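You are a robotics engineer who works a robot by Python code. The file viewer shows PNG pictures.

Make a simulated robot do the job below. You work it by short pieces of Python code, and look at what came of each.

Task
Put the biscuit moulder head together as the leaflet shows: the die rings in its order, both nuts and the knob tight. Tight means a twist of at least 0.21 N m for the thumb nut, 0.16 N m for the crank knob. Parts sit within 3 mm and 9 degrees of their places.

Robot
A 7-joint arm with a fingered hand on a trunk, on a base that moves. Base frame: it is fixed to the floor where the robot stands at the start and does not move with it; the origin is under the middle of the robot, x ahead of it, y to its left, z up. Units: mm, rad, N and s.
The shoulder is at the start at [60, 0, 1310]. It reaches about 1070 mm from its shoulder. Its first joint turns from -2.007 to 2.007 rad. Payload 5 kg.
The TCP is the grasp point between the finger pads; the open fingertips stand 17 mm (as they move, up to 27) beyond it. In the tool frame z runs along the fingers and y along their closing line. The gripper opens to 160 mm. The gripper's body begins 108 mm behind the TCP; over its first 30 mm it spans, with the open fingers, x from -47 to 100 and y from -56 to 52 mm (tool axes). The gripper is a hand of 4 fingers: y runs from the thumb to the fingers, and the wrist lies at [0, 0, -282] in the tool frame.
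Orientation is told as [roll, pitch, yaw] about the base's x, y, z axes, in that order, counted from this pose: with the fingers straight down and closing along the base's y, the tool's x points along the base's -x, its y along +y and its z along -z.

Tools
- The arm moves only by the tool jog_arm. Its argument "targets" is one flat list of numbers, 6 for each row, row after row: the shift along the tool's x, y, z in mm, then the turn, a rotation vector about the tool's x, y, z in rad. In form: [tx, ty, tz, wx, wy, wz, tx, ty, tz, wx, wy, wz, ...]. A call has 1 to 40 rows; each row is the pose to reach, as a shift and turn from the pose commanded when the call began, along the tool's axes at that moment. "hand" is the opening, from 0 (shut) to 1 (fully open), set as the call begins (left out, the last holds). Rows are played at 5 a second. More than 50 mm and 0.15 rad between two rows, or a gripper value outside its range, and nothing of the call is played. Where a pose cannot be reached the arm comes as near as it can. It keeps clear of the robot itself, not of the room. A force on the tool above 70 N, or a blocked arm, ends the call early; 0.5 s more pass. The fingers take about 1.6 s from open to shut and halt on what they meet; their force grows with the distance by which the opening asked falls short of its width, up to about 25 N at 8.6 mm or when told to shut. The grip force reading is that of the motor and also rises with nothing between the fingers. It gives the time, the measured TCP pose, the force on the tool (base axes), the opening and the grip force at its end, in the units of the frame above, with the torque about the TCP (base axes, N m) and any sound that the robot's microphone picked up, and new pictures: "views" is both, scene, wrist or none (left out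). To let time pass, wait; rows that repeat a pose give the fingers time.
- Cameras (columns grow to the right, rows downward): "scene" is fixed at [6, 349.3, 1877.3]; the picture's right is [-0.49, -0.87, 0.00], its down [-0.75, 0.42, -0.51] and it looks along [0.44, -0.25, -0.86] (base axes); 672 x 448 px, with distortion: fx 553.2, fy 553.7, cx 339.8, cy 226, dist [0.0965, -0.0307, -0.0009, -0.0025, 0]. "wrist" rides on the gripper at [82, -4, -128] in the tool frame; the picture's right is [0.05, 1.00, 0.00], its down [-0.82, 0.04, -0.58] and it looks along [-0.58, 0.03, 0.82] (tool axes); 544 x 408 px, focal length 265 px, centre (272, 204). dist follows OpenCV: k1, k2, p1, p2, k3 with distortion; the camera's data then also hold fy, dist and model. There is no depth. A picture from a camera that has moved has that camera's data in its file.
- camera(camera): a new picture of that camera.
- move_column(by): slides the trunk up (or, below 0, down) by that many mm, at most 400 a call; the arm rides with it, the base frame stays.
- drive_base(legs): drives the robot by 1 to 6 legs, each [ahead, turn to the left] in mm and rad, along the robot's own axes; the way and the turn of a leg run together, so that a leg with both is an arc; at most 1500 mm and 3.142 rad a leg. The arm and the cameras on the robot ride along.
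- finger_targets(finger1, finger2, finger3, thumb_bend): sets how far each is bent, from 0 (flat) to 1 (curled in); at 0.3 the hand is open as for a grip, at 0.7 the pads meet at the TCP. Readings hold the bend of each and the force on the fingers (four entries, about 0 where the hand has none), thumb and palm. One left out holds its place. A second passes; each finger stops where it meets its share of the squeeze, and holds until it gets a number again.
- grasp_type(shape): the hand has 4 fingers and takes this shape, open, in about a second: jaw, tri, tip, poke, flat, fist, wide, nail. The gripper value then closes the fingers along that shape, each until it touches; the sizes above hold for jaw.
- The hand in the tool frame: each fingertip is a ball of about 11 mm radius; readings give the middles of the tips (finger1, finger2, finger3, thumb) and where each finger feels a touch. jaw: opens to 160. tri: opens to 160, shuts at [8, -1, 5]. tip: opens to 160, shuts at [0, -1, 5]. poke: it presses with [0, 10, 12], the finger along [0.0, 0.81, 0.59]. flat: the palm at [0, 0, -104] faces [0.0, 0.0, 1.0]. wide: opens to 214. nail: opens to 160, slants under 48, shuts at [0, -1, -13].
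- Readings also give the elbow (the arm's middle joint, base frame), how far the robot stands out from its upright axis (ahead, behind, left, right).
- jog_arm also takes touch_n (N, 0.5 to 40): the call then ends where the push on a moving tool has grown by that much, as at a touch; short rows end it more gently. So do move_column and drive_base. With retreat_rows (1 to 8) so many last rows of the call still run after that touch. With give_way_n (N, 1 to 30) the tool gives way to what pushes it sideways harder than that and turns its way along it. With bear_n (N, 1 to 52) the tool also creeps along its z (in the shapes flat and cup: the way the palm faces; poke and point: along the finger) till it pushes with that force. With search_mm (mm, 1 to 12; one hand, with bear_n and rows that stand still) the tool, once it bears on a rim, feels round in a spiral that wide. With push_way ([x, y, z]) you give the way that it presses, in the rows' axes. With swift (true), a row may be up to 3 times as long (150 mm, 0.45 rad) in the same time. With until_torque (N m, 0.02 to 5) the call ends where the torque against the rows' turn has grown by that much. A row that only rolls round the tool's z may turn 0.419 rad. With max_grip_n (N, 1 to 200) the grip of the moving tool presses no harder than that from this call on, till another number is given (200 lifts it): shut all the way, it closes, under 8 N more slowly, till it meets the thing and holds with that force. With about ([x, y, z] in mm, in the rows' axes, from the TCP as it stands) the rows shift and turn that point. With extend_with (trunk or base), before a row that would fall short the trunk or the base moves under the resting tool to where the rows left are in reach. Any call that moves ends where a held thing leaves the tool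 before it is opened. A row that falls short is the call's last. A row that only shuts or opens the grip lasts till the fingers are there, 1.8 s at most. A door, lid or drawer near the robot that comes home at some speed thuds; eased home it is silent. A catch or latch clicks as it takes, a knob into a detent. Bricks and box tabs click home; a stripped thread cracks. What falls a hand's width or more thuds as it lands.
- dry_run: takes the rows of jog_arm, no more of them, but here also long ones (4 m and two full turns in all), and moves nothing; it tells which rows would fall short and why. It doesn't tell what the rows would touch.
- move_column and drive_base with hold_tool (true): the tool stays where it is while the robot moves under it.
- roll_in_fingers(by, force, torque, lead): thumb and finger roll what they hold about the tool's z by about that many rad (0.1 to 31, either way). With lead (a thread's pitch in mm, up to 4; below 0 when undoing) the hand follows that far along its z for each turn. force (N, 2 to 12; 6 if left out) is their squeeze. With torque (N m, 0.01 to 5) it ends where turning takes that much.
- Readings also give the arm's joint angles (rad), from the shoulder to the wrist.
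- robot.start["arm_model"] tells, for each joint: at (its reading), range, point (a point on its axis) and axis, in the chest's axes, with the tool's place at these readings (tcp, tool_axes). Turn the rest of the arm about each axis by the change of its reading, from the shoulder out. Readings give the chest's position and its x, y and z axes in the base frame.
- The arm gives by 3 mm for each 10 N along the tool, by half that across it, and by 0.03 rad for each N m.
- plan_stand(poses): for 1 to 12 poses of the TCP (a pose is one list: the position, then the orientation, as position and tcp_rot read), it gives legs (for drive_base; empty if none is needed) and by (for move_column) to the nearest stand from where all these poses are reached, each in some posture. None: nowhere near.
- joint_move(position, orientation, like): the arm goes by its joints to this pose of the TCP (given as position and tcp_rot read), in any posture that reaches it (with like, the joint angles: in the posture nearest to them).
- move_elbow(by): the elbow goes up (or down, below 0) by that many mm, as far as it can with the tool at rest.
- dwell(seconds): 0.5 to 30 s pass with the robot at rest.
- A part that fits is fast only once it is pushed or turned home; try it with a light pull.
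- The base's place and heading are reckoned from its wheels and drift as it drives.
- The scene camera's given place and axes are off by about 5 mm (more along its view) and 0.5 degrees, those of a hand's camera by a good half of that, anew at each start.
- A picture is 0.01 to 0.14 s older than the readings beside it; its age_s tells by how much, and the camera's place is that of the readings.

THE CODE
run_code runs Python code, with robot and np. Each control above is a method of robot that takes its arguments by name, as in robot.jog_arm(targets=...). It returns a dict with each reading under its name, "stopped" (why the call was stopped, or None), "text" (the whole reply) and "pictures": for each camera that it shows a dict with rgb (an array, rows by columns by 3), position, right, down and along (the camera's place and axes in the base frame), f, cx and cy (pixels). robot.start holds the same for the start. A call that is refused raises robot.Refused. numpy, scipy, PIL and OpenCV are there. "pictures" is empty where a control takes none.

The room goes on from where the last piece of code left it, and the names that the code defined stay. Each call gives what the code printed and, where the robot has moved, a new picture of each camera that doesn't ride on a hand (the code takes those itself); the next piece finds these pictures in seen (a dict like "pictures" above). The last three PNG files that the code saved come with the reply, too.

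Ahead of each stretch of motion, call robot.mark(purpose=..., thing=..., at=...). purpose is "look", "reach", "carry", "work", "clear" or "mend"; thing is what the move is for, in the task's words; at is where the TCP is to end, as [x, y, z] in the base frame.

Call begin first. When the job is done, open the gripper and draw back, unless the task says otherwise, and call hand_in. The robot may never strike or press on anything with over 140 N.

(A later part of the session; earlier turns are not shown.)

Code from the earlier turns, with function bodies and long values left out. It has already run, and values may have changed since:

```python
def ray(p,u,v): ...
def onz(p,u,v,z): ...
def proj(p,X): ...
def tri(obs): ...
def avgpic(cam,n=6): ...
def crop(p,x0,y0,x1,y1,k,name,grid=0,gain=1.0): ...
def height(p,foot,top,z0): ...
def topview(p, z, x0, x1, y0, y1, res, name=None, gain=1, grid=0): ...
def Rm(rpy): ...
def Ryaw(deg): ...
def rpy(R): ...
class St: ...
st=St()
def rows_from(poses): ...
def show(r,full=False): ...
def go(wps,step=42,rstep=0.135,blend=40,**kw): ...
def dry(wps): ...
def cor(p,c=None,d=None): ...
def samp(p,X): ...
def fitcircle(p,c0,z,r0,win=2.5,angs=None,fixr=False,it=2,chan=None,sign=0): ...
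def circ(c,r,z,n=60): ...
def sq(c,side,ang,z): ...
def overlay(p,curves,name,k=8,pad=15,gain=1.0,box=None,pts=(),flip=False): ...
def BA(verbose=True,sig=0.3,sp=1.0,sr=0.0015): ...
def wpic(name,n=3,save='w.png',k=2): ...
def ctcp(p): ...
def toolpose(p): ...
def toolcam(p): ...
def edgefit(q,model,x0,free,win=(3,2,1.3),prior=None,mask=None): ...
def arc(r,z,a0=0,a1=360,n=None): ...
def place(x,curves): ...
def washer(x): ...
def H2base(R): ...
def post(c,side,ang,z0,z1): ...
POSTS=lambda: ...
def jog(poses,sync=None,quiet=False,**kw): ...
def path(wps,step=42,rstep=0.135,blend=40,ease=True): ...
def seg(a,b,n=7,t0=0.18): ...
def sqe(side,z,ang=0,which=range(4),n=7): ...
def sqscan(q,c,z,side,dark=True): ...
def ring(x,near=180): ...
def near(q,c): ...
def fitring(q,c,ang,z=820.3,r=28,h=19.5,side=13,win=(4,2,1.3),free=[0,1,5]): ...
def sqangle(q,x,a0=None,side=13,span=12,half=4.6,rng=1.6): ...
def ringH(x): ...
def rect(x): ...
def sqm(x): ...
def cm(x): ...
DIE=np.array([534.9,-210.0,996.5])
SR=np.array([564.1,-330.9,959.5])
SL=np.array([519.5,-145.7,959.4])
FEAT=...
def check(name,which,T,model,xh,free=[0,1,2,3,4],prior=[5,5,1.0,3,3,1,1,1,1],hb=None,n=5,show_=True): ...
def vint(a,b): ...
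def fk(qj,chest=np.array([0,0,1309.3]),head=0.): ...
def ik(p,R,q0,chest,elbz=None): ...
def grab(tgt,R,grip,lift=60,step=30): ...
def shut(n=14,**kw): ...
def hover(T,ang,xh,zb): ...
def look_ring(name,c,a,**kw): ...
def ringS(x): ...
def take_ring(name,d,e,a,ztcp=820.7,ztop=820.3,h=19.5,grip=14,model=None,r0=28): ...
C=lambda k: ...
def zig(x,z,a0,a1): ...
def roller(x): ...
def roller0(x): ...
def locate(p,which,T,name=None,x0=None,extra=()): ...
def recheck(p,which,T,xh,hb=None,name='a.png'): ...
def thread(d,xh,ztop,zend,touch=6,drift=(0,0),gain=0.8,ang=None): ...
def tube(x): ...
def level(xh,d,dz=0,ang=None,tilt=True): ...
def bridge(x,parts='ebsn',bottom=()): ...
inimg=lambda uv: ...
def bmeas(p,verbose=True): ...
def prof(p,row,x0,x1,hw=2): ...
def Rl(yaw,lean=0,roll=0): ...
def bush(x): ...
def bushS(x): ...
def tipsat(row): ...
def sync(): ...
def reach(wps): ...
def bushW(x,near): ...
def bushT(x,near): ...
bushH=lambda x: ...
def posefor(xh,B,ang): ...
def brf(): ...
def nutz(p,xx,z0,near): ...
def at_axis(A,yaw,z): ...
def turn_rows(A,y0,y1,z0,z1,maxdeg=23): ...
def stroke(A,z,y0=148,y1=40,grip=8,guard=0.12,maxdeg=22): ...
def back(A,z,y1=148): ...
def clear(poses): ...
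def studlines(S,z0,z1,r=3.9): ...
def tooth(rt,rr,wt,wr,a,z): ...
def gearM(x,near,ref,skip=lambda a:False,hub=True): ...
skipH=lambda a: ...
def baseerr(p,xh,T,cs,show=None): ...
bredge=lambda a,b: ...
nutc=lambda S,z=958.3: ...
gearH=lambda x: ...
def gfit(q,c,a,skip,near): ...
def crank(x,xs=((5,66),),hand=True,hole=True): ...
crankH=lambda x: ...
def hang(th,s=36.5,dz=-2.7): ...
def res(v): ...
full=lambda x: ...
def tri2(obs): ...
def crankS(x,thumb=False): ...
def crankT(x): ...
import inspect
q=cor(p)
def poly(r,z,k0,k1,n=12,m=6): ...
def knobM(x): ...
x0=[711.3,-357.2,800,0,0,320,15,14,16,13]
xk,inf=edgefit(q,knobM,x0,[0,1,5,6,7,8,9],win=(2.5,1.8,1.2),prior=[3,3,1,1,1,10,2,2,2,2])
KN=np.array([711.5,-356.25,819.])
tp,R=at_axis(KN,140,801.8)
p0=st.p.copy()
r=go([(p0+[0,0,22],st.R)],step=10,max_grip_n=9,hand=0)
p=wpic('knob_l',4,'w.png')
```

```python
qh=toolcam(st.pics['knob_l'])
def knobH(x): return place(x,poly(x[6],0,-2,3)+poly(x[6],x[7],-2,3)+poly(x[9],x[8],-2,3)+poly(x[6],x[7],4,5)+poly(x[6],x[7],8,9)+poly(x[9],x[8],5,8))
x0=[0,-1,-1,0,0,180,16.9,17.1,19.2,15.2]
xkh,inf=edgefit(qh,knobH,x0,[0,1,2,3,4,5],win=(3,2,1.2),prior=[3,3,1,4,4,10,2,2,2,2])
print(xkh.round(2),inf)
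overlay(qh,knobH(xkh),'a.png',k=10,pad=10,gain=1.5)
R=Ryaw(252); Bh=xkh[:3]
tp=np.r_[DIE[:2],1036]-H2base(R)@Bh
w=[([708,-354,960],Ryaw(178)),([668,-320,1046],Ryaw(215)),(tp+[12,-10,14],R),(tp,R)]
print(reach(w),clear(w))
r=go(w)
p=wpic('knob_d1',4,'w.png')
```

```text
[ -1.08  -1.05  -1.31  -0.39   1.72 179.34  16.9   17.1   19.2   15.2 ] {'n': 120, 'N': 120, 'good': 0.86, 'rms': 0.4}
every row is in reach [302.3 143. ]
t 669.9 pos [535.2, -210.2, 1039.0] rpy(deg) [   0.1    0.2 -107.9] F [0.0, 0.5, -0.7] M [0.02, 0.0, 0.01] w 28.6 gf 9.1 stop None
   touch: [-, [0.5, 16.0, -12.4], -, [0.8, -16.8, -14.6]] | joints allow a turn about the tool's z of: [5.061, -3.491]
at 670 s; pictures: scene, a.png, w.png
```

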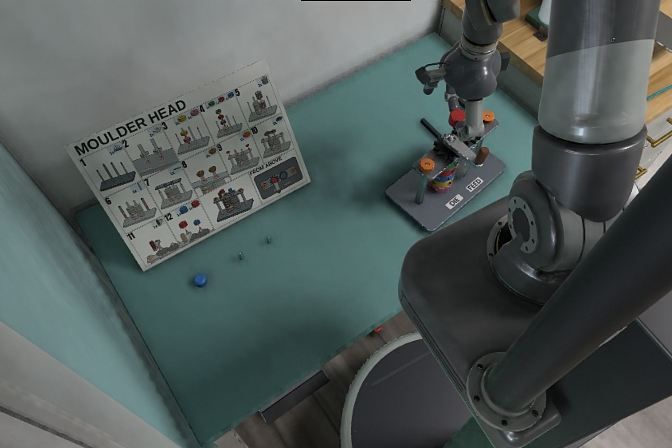

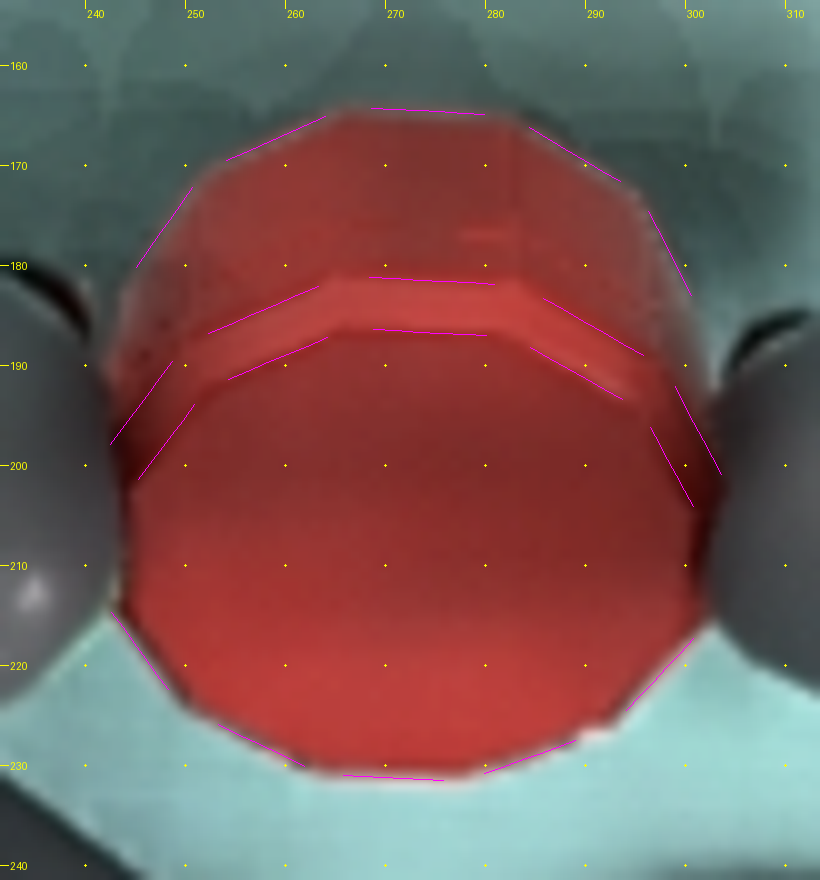

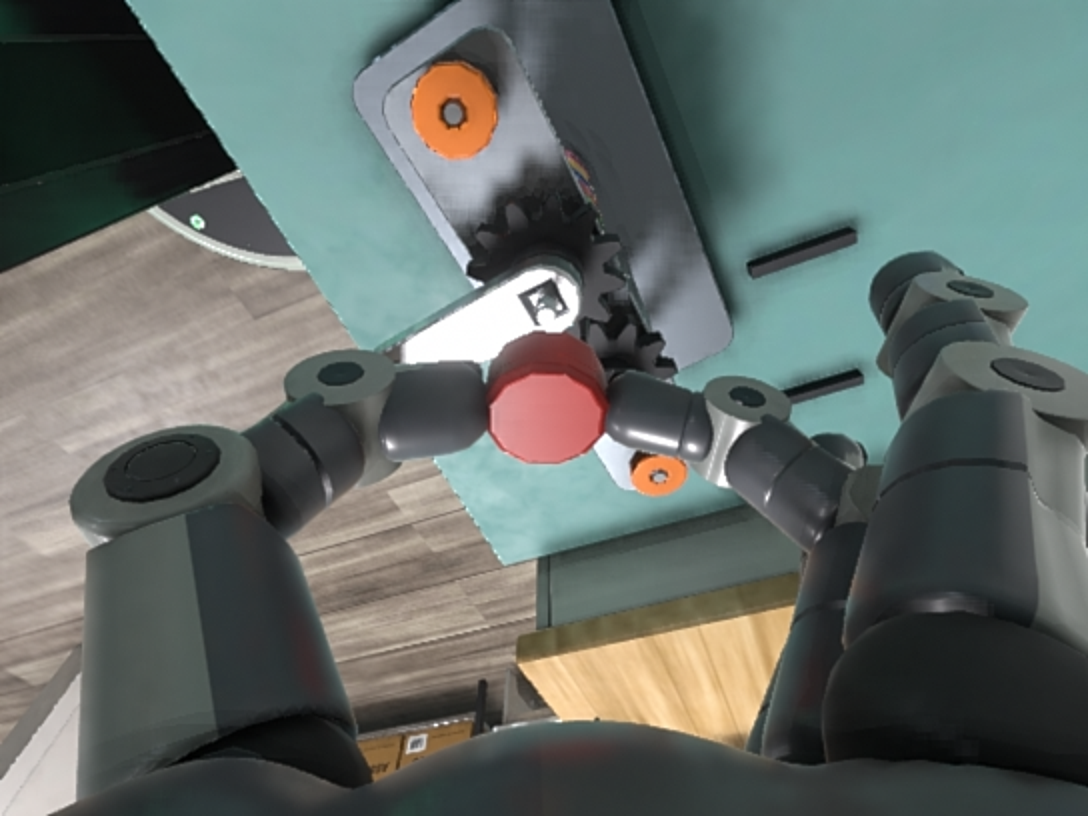

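```python
p=st.pics['knob_d1'];q=cor(p);qh=toolcam(p)
xkh,inf=edgefit(qh,knobH,xkh,[0,1,2,3,4,5],win=(2,1.5,1.2),prior=[3,3,1,4,4,10,2,2,2,2])
print(xkh.round(2),inf)
xb=np.r_[xkh[:8],0,0]
for nm,cs in (('SL',nutc(SL)),('L',FEAT['L']()),('R',FEAT['R']()),('t',FEAT['t']())):
    print(nm); c=baseerr(p,xb,np.r_[DIE[:2],1036],cs)
overlay(q,FEAT['t']()+FEAT['d']()+[arc(3.2,-13.5,0,360,25)+DIE],'a.png',k=20,pad=14,gain=1.0)
overlay(q,nutc(SL)+FEAT['L'](),'b.png',k=12,pad=10,gain=1.0)
```

```text
[ -0.36  -0.78  -1.88   0.6    1.05 179.41  16.9   17.1   19.2   15.2 ] {'n': 120, 'N': 120, 'good': 0.84, 'rms': 0.48}
SL
base [-0.62  1.16  0.15] {'n': 49, 'N': 49, 'good': 0.55, 'rms': 0.65} err [ 0.   -2.02 -0.33] tp-cmd [-0.6 -0.1  0.4]
L
base [0.29 0.97 0.04] {'n': 37, 'N': 37, 'good': 0.73, 'rms': 0.56} err [-0.9  -1.83 -0.22] tp-cmd [-0.6 -0.1  0.4]
R
base [-0.73  0.47 -0.08] {'n': 37, 'N': 37, 'good': 0.38, 'rms': 0.78} err [ 0.11 -1.33 -0.1 ] tp-cmd [-0.6 -0.1  0.4]
t
base [-0.3   0.9  -0.01] {'n': 21, 'N': 25, 'good': 0.81, 'rms': 0.47} err [-0.32 -1.76 -0.17] tp-cmd [-0.6 -0.1  0.4]
at 670 s; pictures: a.png, b.png
```

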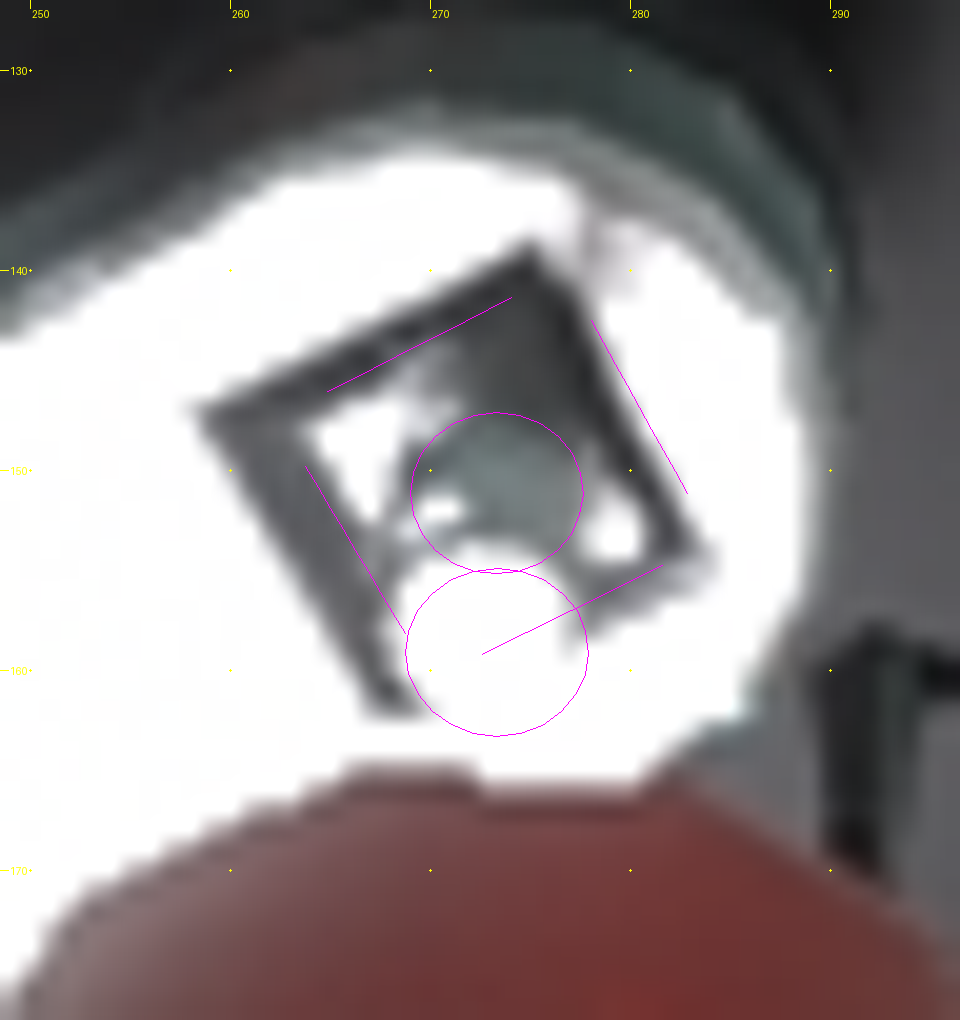

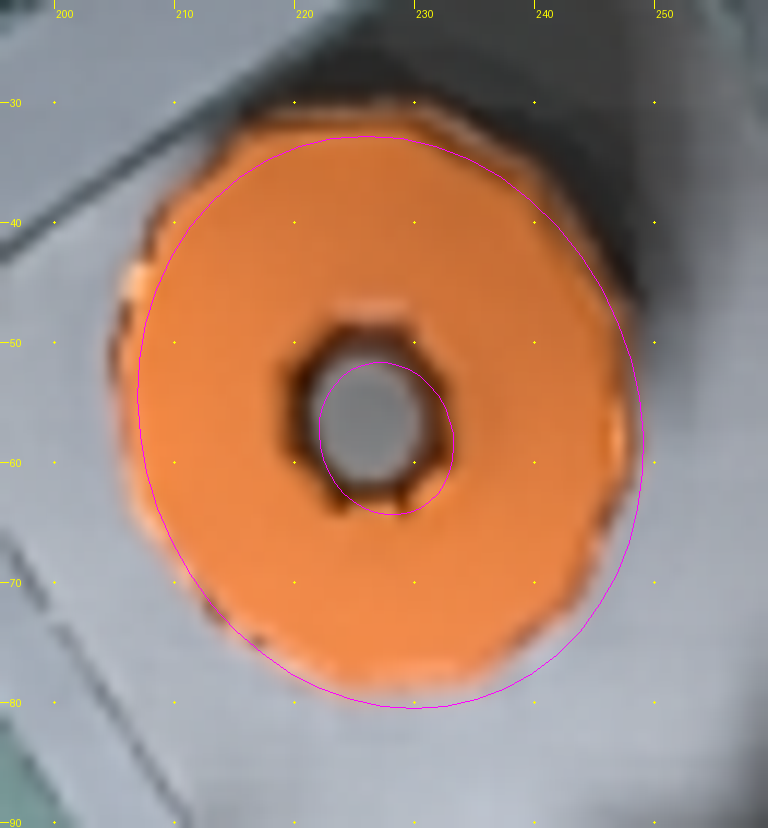

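```python
tp=st.p+[0.15,1.7,0];tp[2]=1002.3
r=go([(tp+[0,0,10],st.R),(tp,st.R)],step=16)
p=wpic('knob_d2',4,'w.png');q=cor(p);qh=toolcam(p)
xk2,inf=edgefit(qh,knobH,xkh,[0,1,2,3,4,5],win=(2,1.5,1.2),prior=[3,3,1,4,4,10,2,2,2,2])
print(xk2.round(2),inf)
xb=np.r_[xk2[:8],0,0]
for nm,cs in (('SL',nutc(SL)),('SR',nutc(SR)),('f',FEAT['f']())):
    print(nm); c=baseerr(p,xb,np.r_[DIE[:2],1001],cs,show='a.png' if nm=='SL' else None)
```

```text
t 671.4 pos [536.4, -210.0, 1002.5] rpy(deg) [  -0.1    0.2 -107.9] F [-0.9, -0.1, -0.5] M [-0.01, -0.01, 0.0] w 28.6 gf 8.6 stop None
   touch: [-, [0.3, 16.0, -11.9], -, [-0.2, -16.3, -14.3]] | joints allow a turn about the tool's z of: [4.712, -3.665]
[ -0.09  -0.98  -2.26   0.09   1.02 180.02  16.9   17.1   19.2   15.2 ] {'n': 120, 'N': 120, 'good': 0.77, 'rms': 0.53}
SL
base [2.36 0.49 5.55] {'n': 49, 'N': 49, 'good': 0.65, 'rms': 0.56} err [-1.49 -1.1  -6.68] tp-cmd [ 1.  -1.4 -0.2]
SR
base [ 0.85 -1.33  0.1 ] {'n': 49, 'N': 49, 'good': 0.92, 'rms': 0.37} err [ 0.02  0.72 -1.23] tp-cmd [ 1.  -1.4 -0.2]
f
base [ 0.75 -0.47  0.16] {'n': 36, 'N': 36, 'good': 0.78, 'rms': 0.48} err [ 0.13 -0.14 -1.29] tp-cmd [ 1.  -1.4 -0.2]
at 671 s; pictures: scene, w.png, a.png
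```

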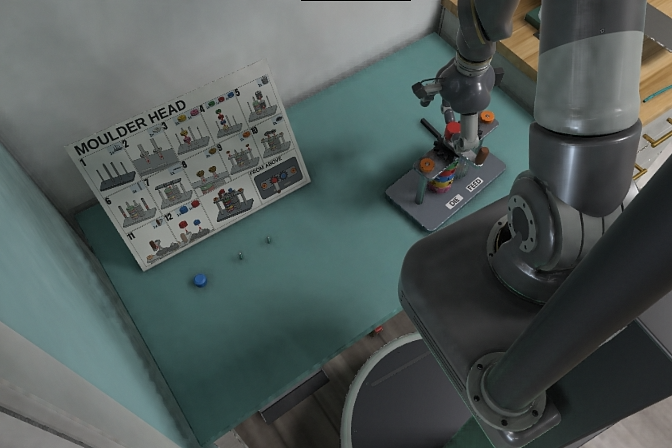

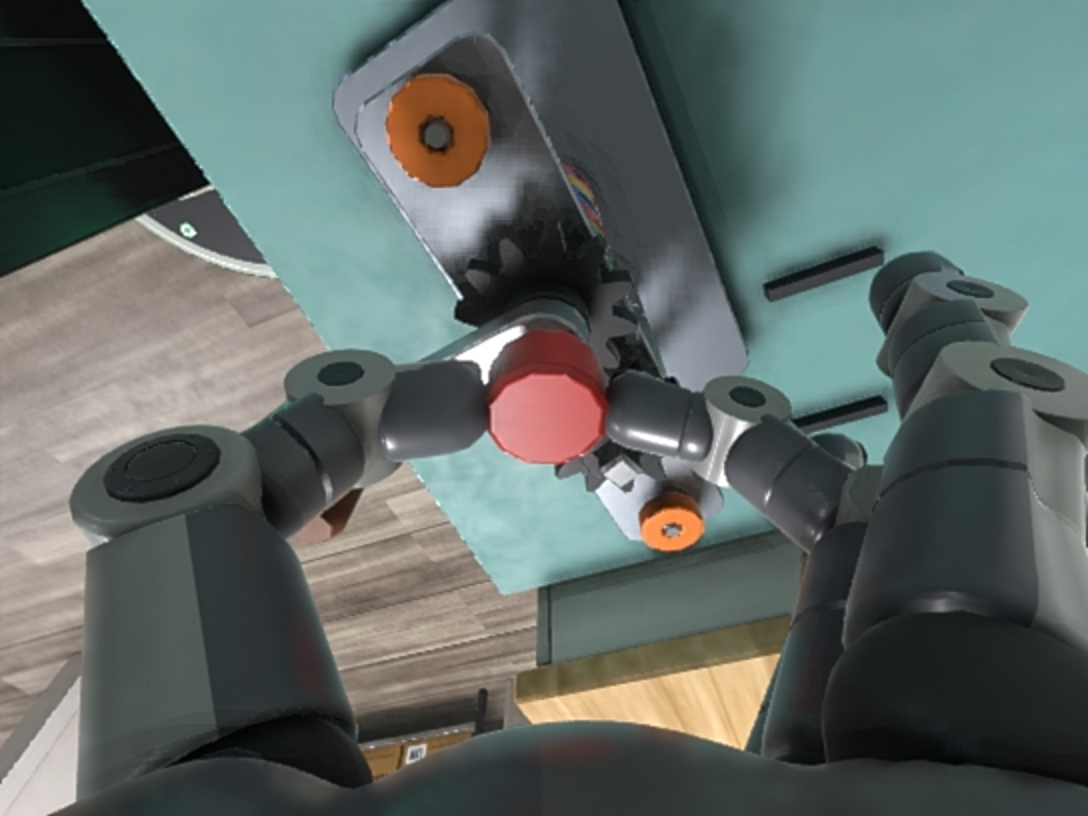

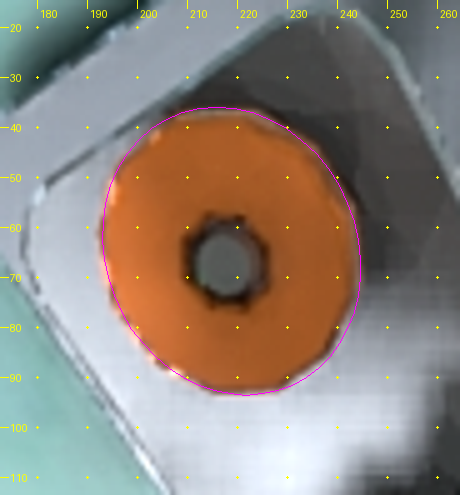

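```python
robot.mark(purpose='carry',thing='red knob',at=[535.5,-208.6,988])
p0=st.p.copy()
r=jog([(p0+[0,0,-d],st.R) for d in np.arange(2,18.1,2)],touch_n=3)
if r['stopped']: sync()
print(st.p,r['finger forces'])
p=wpic('knob_d3',4,'w.png');qh=toolcam(p)
xk3,inf=edgefit(qh,knobH,xk2,[0,1,2,3,4,5],win=(2,1.5,1.2),prior=[3,3,1,4,4,10,2,2,2,2])
print(xk3.round(2),inf)
c=baseerr(p,np.r_[xk3[:8],0,0],np.r_[DIE[:2],983],FEAT['f']())
```

```text
t 673.3 pos [536.7, -209.4, 993.7] rpy(deg) [   0.1    0.2 -107.9] F [-0.9, 1.3, 0.8] M [-0.02, 0.02, 0.02] w 28.0 gf 8.7 stop stopped in row 7: the force on the tool changed by as much as was asked; the commanded pose now lies on the row's line, as far along as the tool got
   touch: [-, [0.0, 16.4, -12.6], -, [-0.1, -17.0, -14.1]] | joints allow a turn about the tool's z of: [4.538, -3.665] | stopped in row 7: the force on the tool changed by as much as was asked; the commanded pose now lies on the row's line, as far along as the tool got
sync: dp [ 0.17  0.07 -0.83] rpy [   0.      0.   -107.99] was [   0.    0. -108.]
[ 535.88284762 -209.58178269  992.8748995 ] [0.1, 7.5, 0.1, 0.0, 7.9, 0.1]
[ -0.2   -0.97  -1.72   0.21   0.59 180.01  16.9   17.1   19.2   15.2 ] {'n': 120, 'N': 120, 'good': 0.81, 'rms': 0.51}
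base [-1.68  0.59  0.21] {'n': 36, 'N': 36, 'good': 0.89, 'rms': 0.45} err [ 0.34 -0.55  7.15] tp-cmd [-1.5 -0.9 -0.8]
at 673 s; pictures: scene, w.png
```

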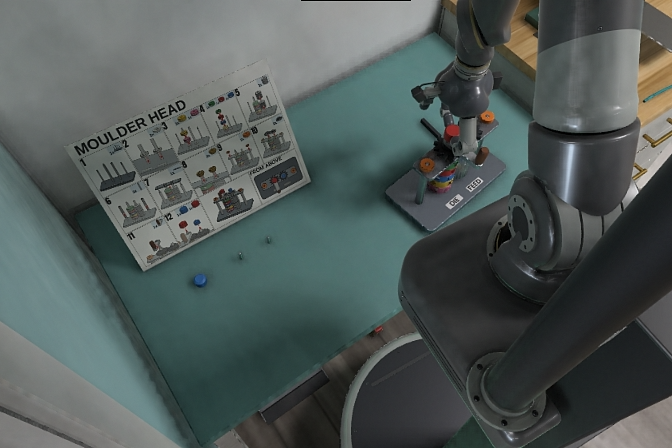

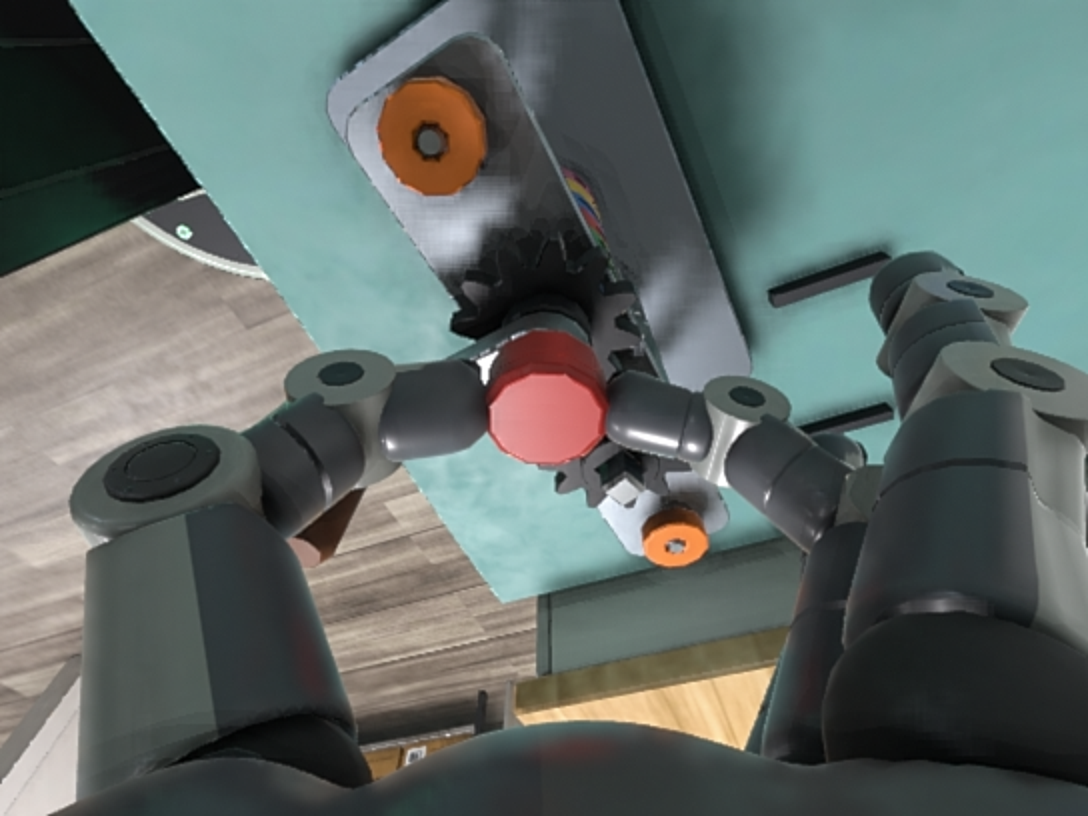

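```python
AK=np.array([534.7,-209.3,0]);zk=992.6
robot.mark(purpose='work',thing='red knob',at=[535,-209,986])
r=stroke(AK,zk,252,142,grip=9,guard=0.10)
zk-=1.25*110/360
p=wpic('knob_s1',4,'w.png');qh=toolcam(p)
xk4,inf=edgefit(qh,knobH,xk3,[0,1,2,3,4,5],win=(2,1.5,1.2),prior=[3,3,1,4,4,10,2,2,2,2])
print(xk4.round(2),inf)
ps=avgpic('scene',4); crop(ps,400,85,510,195,9,'b.png',10,1.6)
```

```text
t 674.8 yaw 141.4 z 993.3 F [2.2, 1.8, 2.2] M [-0.03, 0.04, 0.03] w 28.5 ff [0.0, 6.9, 0.0, 0.1, 9.4, 0.0] [None, [-0.6, 14.7, -12.3], None, [0.3, -18.9, -15.0]] None 
[ -1.12  -1.31  -1.01  -0.02   1.82 180.73  16.9   17.1   19.2   15.2 ] {'n': 120, 'N': 120, 'good': 0.88, 'rms': 0.38}
at 675 s; pictures: scene, w.png, b.png
```

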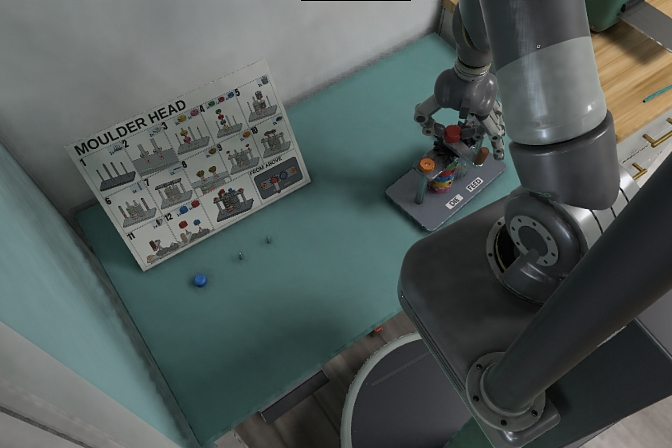

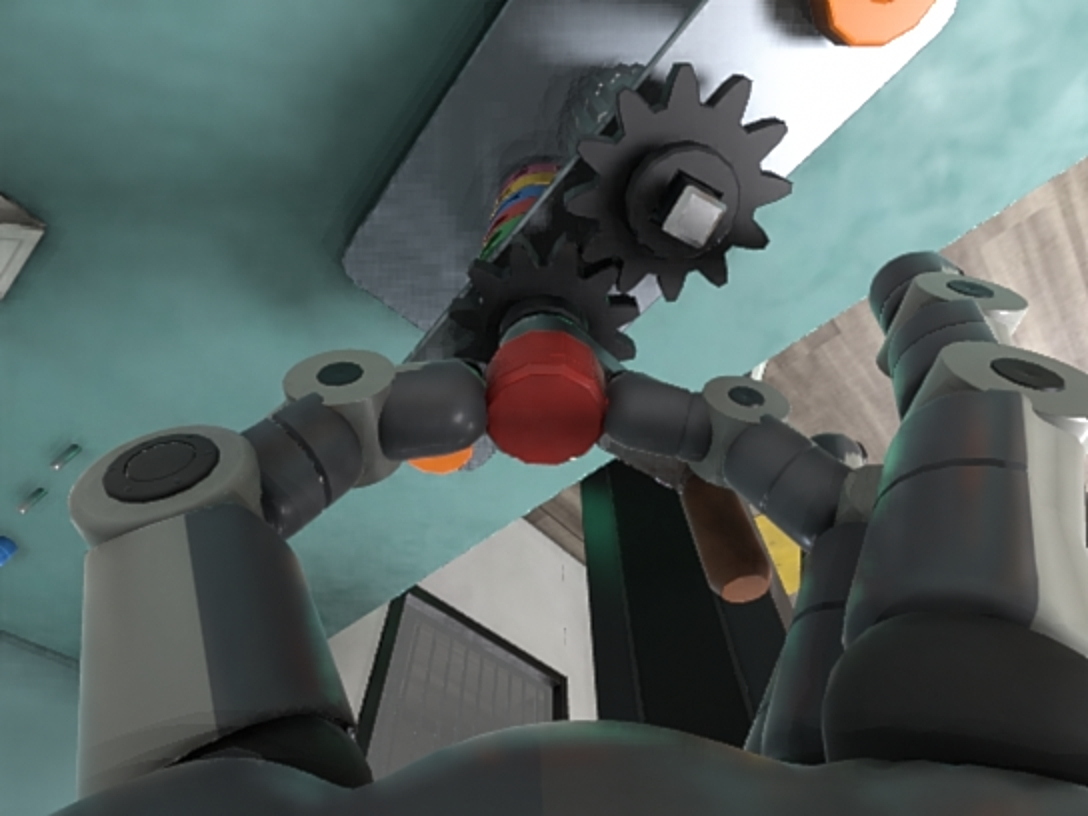

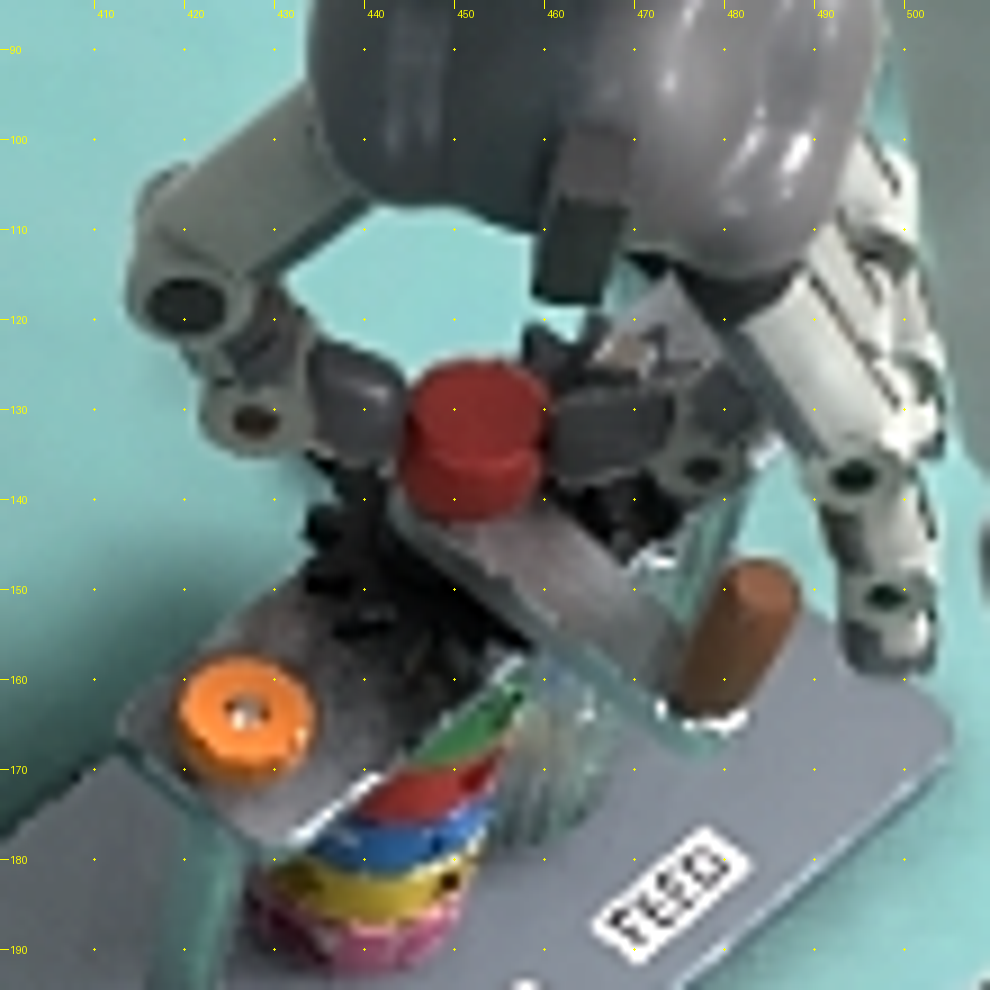

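```python
AK=np.array([534.9,-209.15,0]);zk=992.6
def backk(A,z,y1=252):
    y0=np.degrees(rpy(st.R)[2])%360
    return jog([(st.p,st.R)]+turn_rows(A,y0,y1,st.p[2],z,23),hand=0.26,quiet=True)
def knobz(name):
    p=wpic(name,3,'w.png');qh=toolcam(p);q=cor(p)
    tp,Rp=toolpose(p);Hb=H2base(Rp)
    best=None
    for a in (170,177.5,185,192.5):
        x,inf=edgefit(qh,knobH,np.r_[xk4[:5],a,xk4[6:]],[0,1,2,5],win=(2.5,1.5,1.2),prior=[1,1,3,4,4,10,2,2,2,2])
        if best is None or inf['good']>best[1]['good']: best=(x,inf)
    x,inf=best
    xx,i2=edgefit(q,lambda y:[c+y[:3] for c in FEAT['f']()],[0,0,0],[0,1,2],win=(3,2,1.3),prior=[3,3,0.4])
    W=tp+Hb@x[:3]-xx
    print('knob in hand',x[:6].round(2),inf,'bottom',W.round(2),'feed',xx.round(2),i2['good'])
    return x,W
ns=1
for i in range(7):
    backk(AK,zk); r=stroke(AK,zk,252,142,grip=8,guard=0.10); ns+=1
    if r['stopped']: break
    zk-=1.25*110/360
print(ns,zk); knobz('knob_s2');
```

```text
t 679.8 yaw 141.8 z 991.2 F [2.2, 0.6, 0.4] M [0.01, 0.0, 0.04] w 28.6 ff [0.0, 6.2, 0.1, 0.0, 7.1, 0.0] [None, [-0.8, 15.5, -11.9], None, [0.6, -18.0, -14.1]] None 
t 685.0 yaw 141.7 z 990.9 F [-1.3, 0.3, 1.1] M [0.0, 0.01, 0.01] w 27.8 ff [0.0, 7.0, 0.0, 0.1, 6.7, 0.0] [None, [1.3, 14.5, -11.7], None, [-0.8, -17.9, -13.6]] None 
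t 689.4 yaw 141.6 z 991.7 F [-0.4, 0.5, 1.0] M [-0.05, 0.0, 0.06] w 27.5 ff [0.1, 6.7, 0.1, 0.1, 6.8, 0.0] [None, [-1.0, 15.6, -11.9], None, [2.0, -17.4, -14.0]] None 
t 694.4 yaw 142.0 z 990.6 F [-1.9, -1.9, 0.4] M [-0.02, 0.01, 0.02] w 27.5 ff [0.0, 7.5, 0.1, 0.0, 5.9, 0.1] [None, [0.9, 15.7, -11.6], None, [-0.4, -17.6, -14.2]] None 
t 699.5 yaw 141.8 z 989.9 F [0.6, -1.3, -0.1] M [-0.01, 0.0, 0.03] w 26.6 ff [0.0, 7.5, 0.0, 0.0, 7.4, 0.0] [None, [-0.9, 14.5, -11.4], None, [0.8, -17.7, -13.7]] None 
t 704.1 yaw 141.6 z 990.7 F [0.2, 1.0, 0.2] M [-0.02, -0.02, 0.05] w 28.4 ff [0.1, 6.2, 0.0, 0.0, 7.6, 0.0] [None, [0.3, 14.7, -12.3], None, [0.8, -17.6, -14.7]] None 
t 708.9 yaw 141.9 z 988.5 F [0.2, 0.4, 1.3] M [-0.01, 0.0, 0.02] w 28.7 ff [0.1, 6.6, 0.0, 0.0, 7.4, 0.0] [None, [-0.7, 15.3, -12.0], None, [-0.2, -17.9, -13.8]] None 
8 989.9263888888888
knob in hand [ -1.42  -1.7   -0.13  -0.02   1.82 165.18] {'n': 120, 'N': 120, 'good': 0.82, 'rms': 0.48} bottom [ 536.74 -211.7   988.72] feed [-0.08  0.79  0.13] 0.71
at 709 s; pictures: scene, w.png
```

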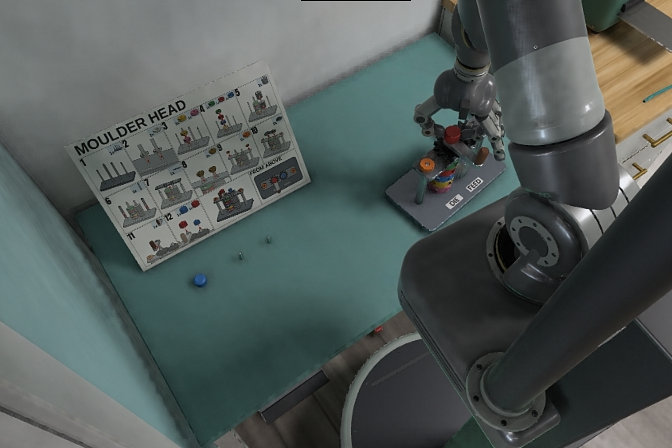

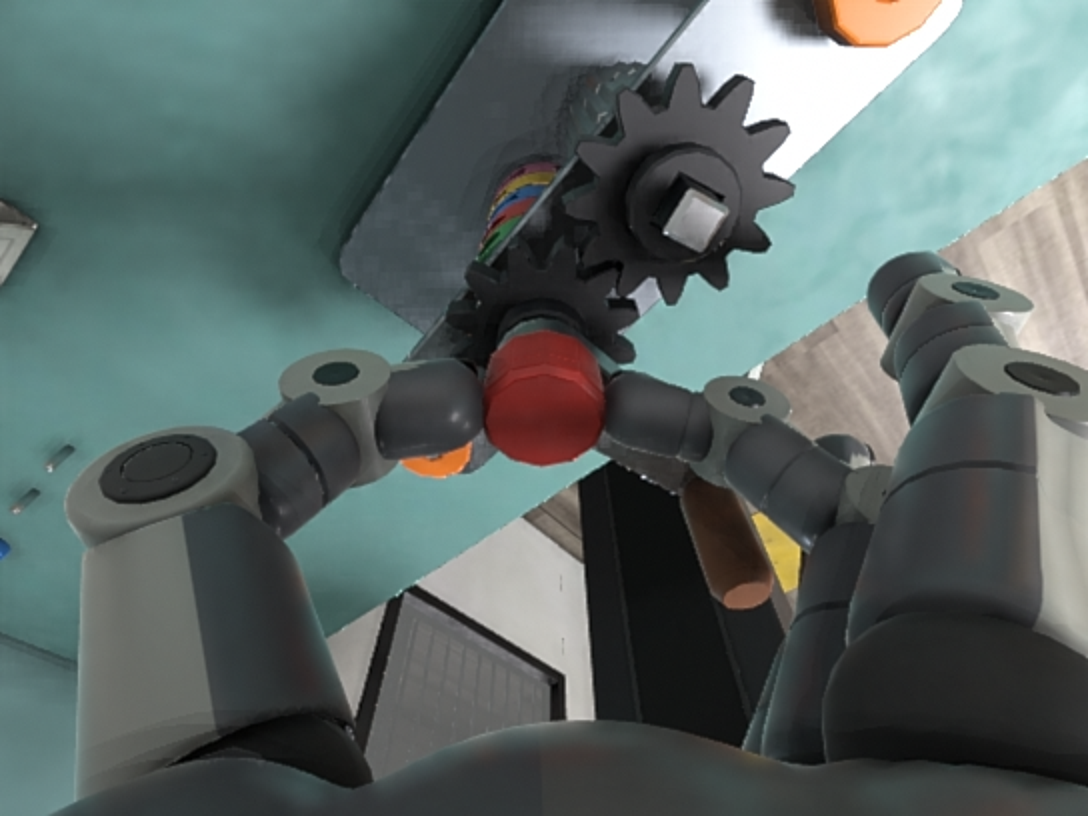

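```python
def knobm(p,a0=None):
    qh=toolcam(p);q=cor(p);tp,Rp=toolpose(p);Hb=H2base(Rp);best=None
    for a in (170,177.5,185,192.5):
        x,inf=edgefit(qh,knobH,np.r_[xk4[:5],a,xk4[6:]],[0,1,2,5],win=(2.5,1.5,1.2),prior=[0.5,1,3,4,4,10,2,2,2,2])
        if best is None or inf['good']>best[1]['good']: best=(x,inf)
    x,inf=best
    xx,i2=edgefit(q,lambda y:[c+y[:3] for c in FEAT['f']()],[0,0,0],[0,1,2],win=(3,2,1.3),prior=[3,3,0.4])
    W=tp+Hb@x[:3]-xx
    print('knob in hand',x[:6].round(2),inf,'bottom',W.round(2),'tp',tp.round(1),'feed',xx.round(2),i2['good'])
knobm(st.pics['knob_s1']);knobm(st.pics['knob_s2'])
def strokek(A,z,y0=252,y1=142,grip=8,guard=0.10,maxdeg=22,pitch=1.0):
    dz=pitch*(y0-y1)/360
    r=jog([at_axis(A,y0,z)]+turn_rows(A,y0,y1,z,z-dz,maxdeg),hand=0,max_grip_n=grip,until_torque=guard,quiet=True)
    print('t',r['t'],'yaw',round(np.degrees(r['tcp_rot'][2])%360,1),'z',r['position'][2],'F',r['wrist_force'],'M',r['moment'],'w',r['gripper_width'],'ff',r['finger forces'],r['stopped'],r.get('sound',''))
    if r['stopped']: sync()
    return r
zk=990.3
for i in range(9):
    backk(AK,zk); r=strokek(AK,zk); ns+=1
    if r['stopped']: break
    zk-=110/360
print(ns,zk); knobm(wpic('knob_s3',3,'w.png'))
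```

```text
knob in hand [ -1.16  -1.3   -0.95  -0.02   1.82 180.84] {'n': 120, 'N': 120, 'good': 0.9, 'rms': 0.37} bottom [ 537.26 -211.43  991.08] tp [ 533.9 -211.6  992. ] feed [-1.66  0.11  0.01] 0.56
knob in hand [ -1.4   -1.69  -0.18  -0.02   1.82 165.48] {'n': 120, 'N': 120, 'good': 0.82, 'rms': 0.47} bottom [ 536.71 -211.69  988.68] tp [ 534.5 -211.4  989. ] feed [-0.08  0.79  0.13] 0.71
t 713.7 yaw 141.8 z 991.5 F [-0.8, 0.5, 0.2] M [0.0, -0.03, 0.03] w 27.7 ff [0.0, 6.9, 0.0, 0.1, 6.6, 0.0] None 
t 718.7 yaw 141.9 z 989.7 F [0.4, 1.1, 0.4] M [-0.02, 0.0, 0.02] w 28.2 ff [0.0, 6.3, 0.0, 0.0, 7.0, 0.0] None 
t 723.6 yaw 141.6 z 988.9 F [-0.3, -0.1, 0.3] M [-0.03, 0.05, 0.0] w 27.8 ff [0.1, 6.5, 0.1, 0.0, 6.7, 0.0] None 
t 728.7 yaw 141.7 z 987.8 F [0.2, -0.2, 0.0] M [0.02, 0.02, 0.05] w 26.4 ff [0.1, 7.1, 0.1, 0.1, 6.7, 0.0] None 
t 733.4 yaw 141.8 z 988.3 F [0.0, 1.4, 0.5] M [0.01, 0.01, 0.04] w 27.8 ff [0.0, 6.4, 0.1, 0.0, 6.9, 0.1] None 
t 737.9 yaw 141.7 z 987.6 F [-0.4, 0.4, 0.6] M [0.0, 0.02, 0.12] w 27.8 ff [0.0, 6.2, 0.0, 0.1, 6.6, 0.1] None 
t 743.2 yaw 142.0 z 987.7 F [-0.8, -1.3, -0.6] M [-0.02, 0.0, 0.1] w 28.0 ff [0.0, 7.2, 0.0, 0.1, 6.2, 0.0] stopped in row 6: the torque grew by the amount asked; the commanded pose is now the measured one 
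sync: dp [0.24 0.36 0.01] rpy [ -0.14   0.18 141.88] was [  0.   0. 142.]
15 988.4666666666667
knob in hand [ -1.32  -1.49  -0.91  -0.02   1.82 182.1 ] {'n': 120, 'N': 120, 'good': 0.88, 'rms': 0.41} bottom [ 535.85 -210.1   985.9 ] tp [ 534.5 -211.1  986.9] feed [ 0.56 -0.66  0.07] 0.67
at 743 s; pictures: scene, w.png
```

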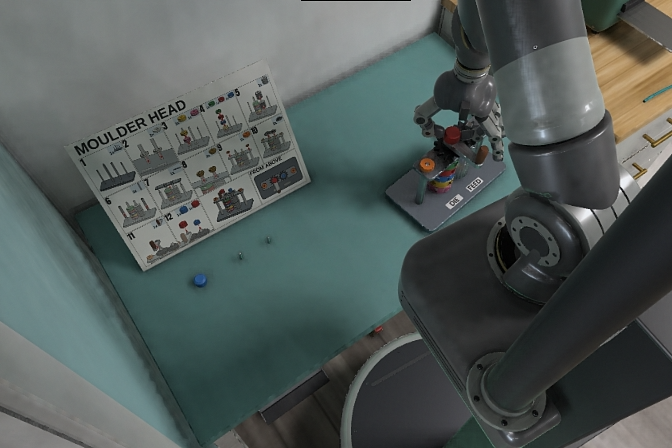

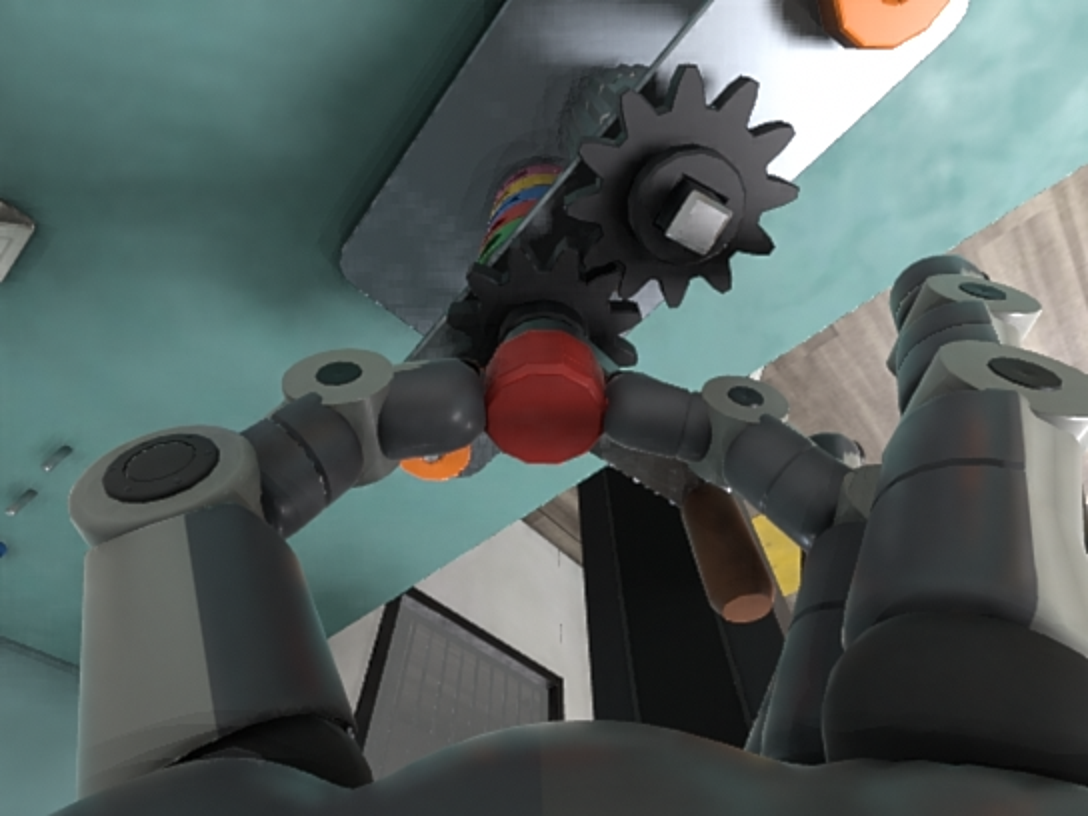

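```python
ps=avgpic('scene',8); st.pics['s_k3']=ps
crop(ps,425,110,495,175,15,'b.png',10,1.8)
p=wpic('knob_s3b',8,None)
crop(p,225,125,400,320,6,'a.png',10,2.0)
r=st.r
```

```text
at 743 s; pictures: b.png, a.png
```

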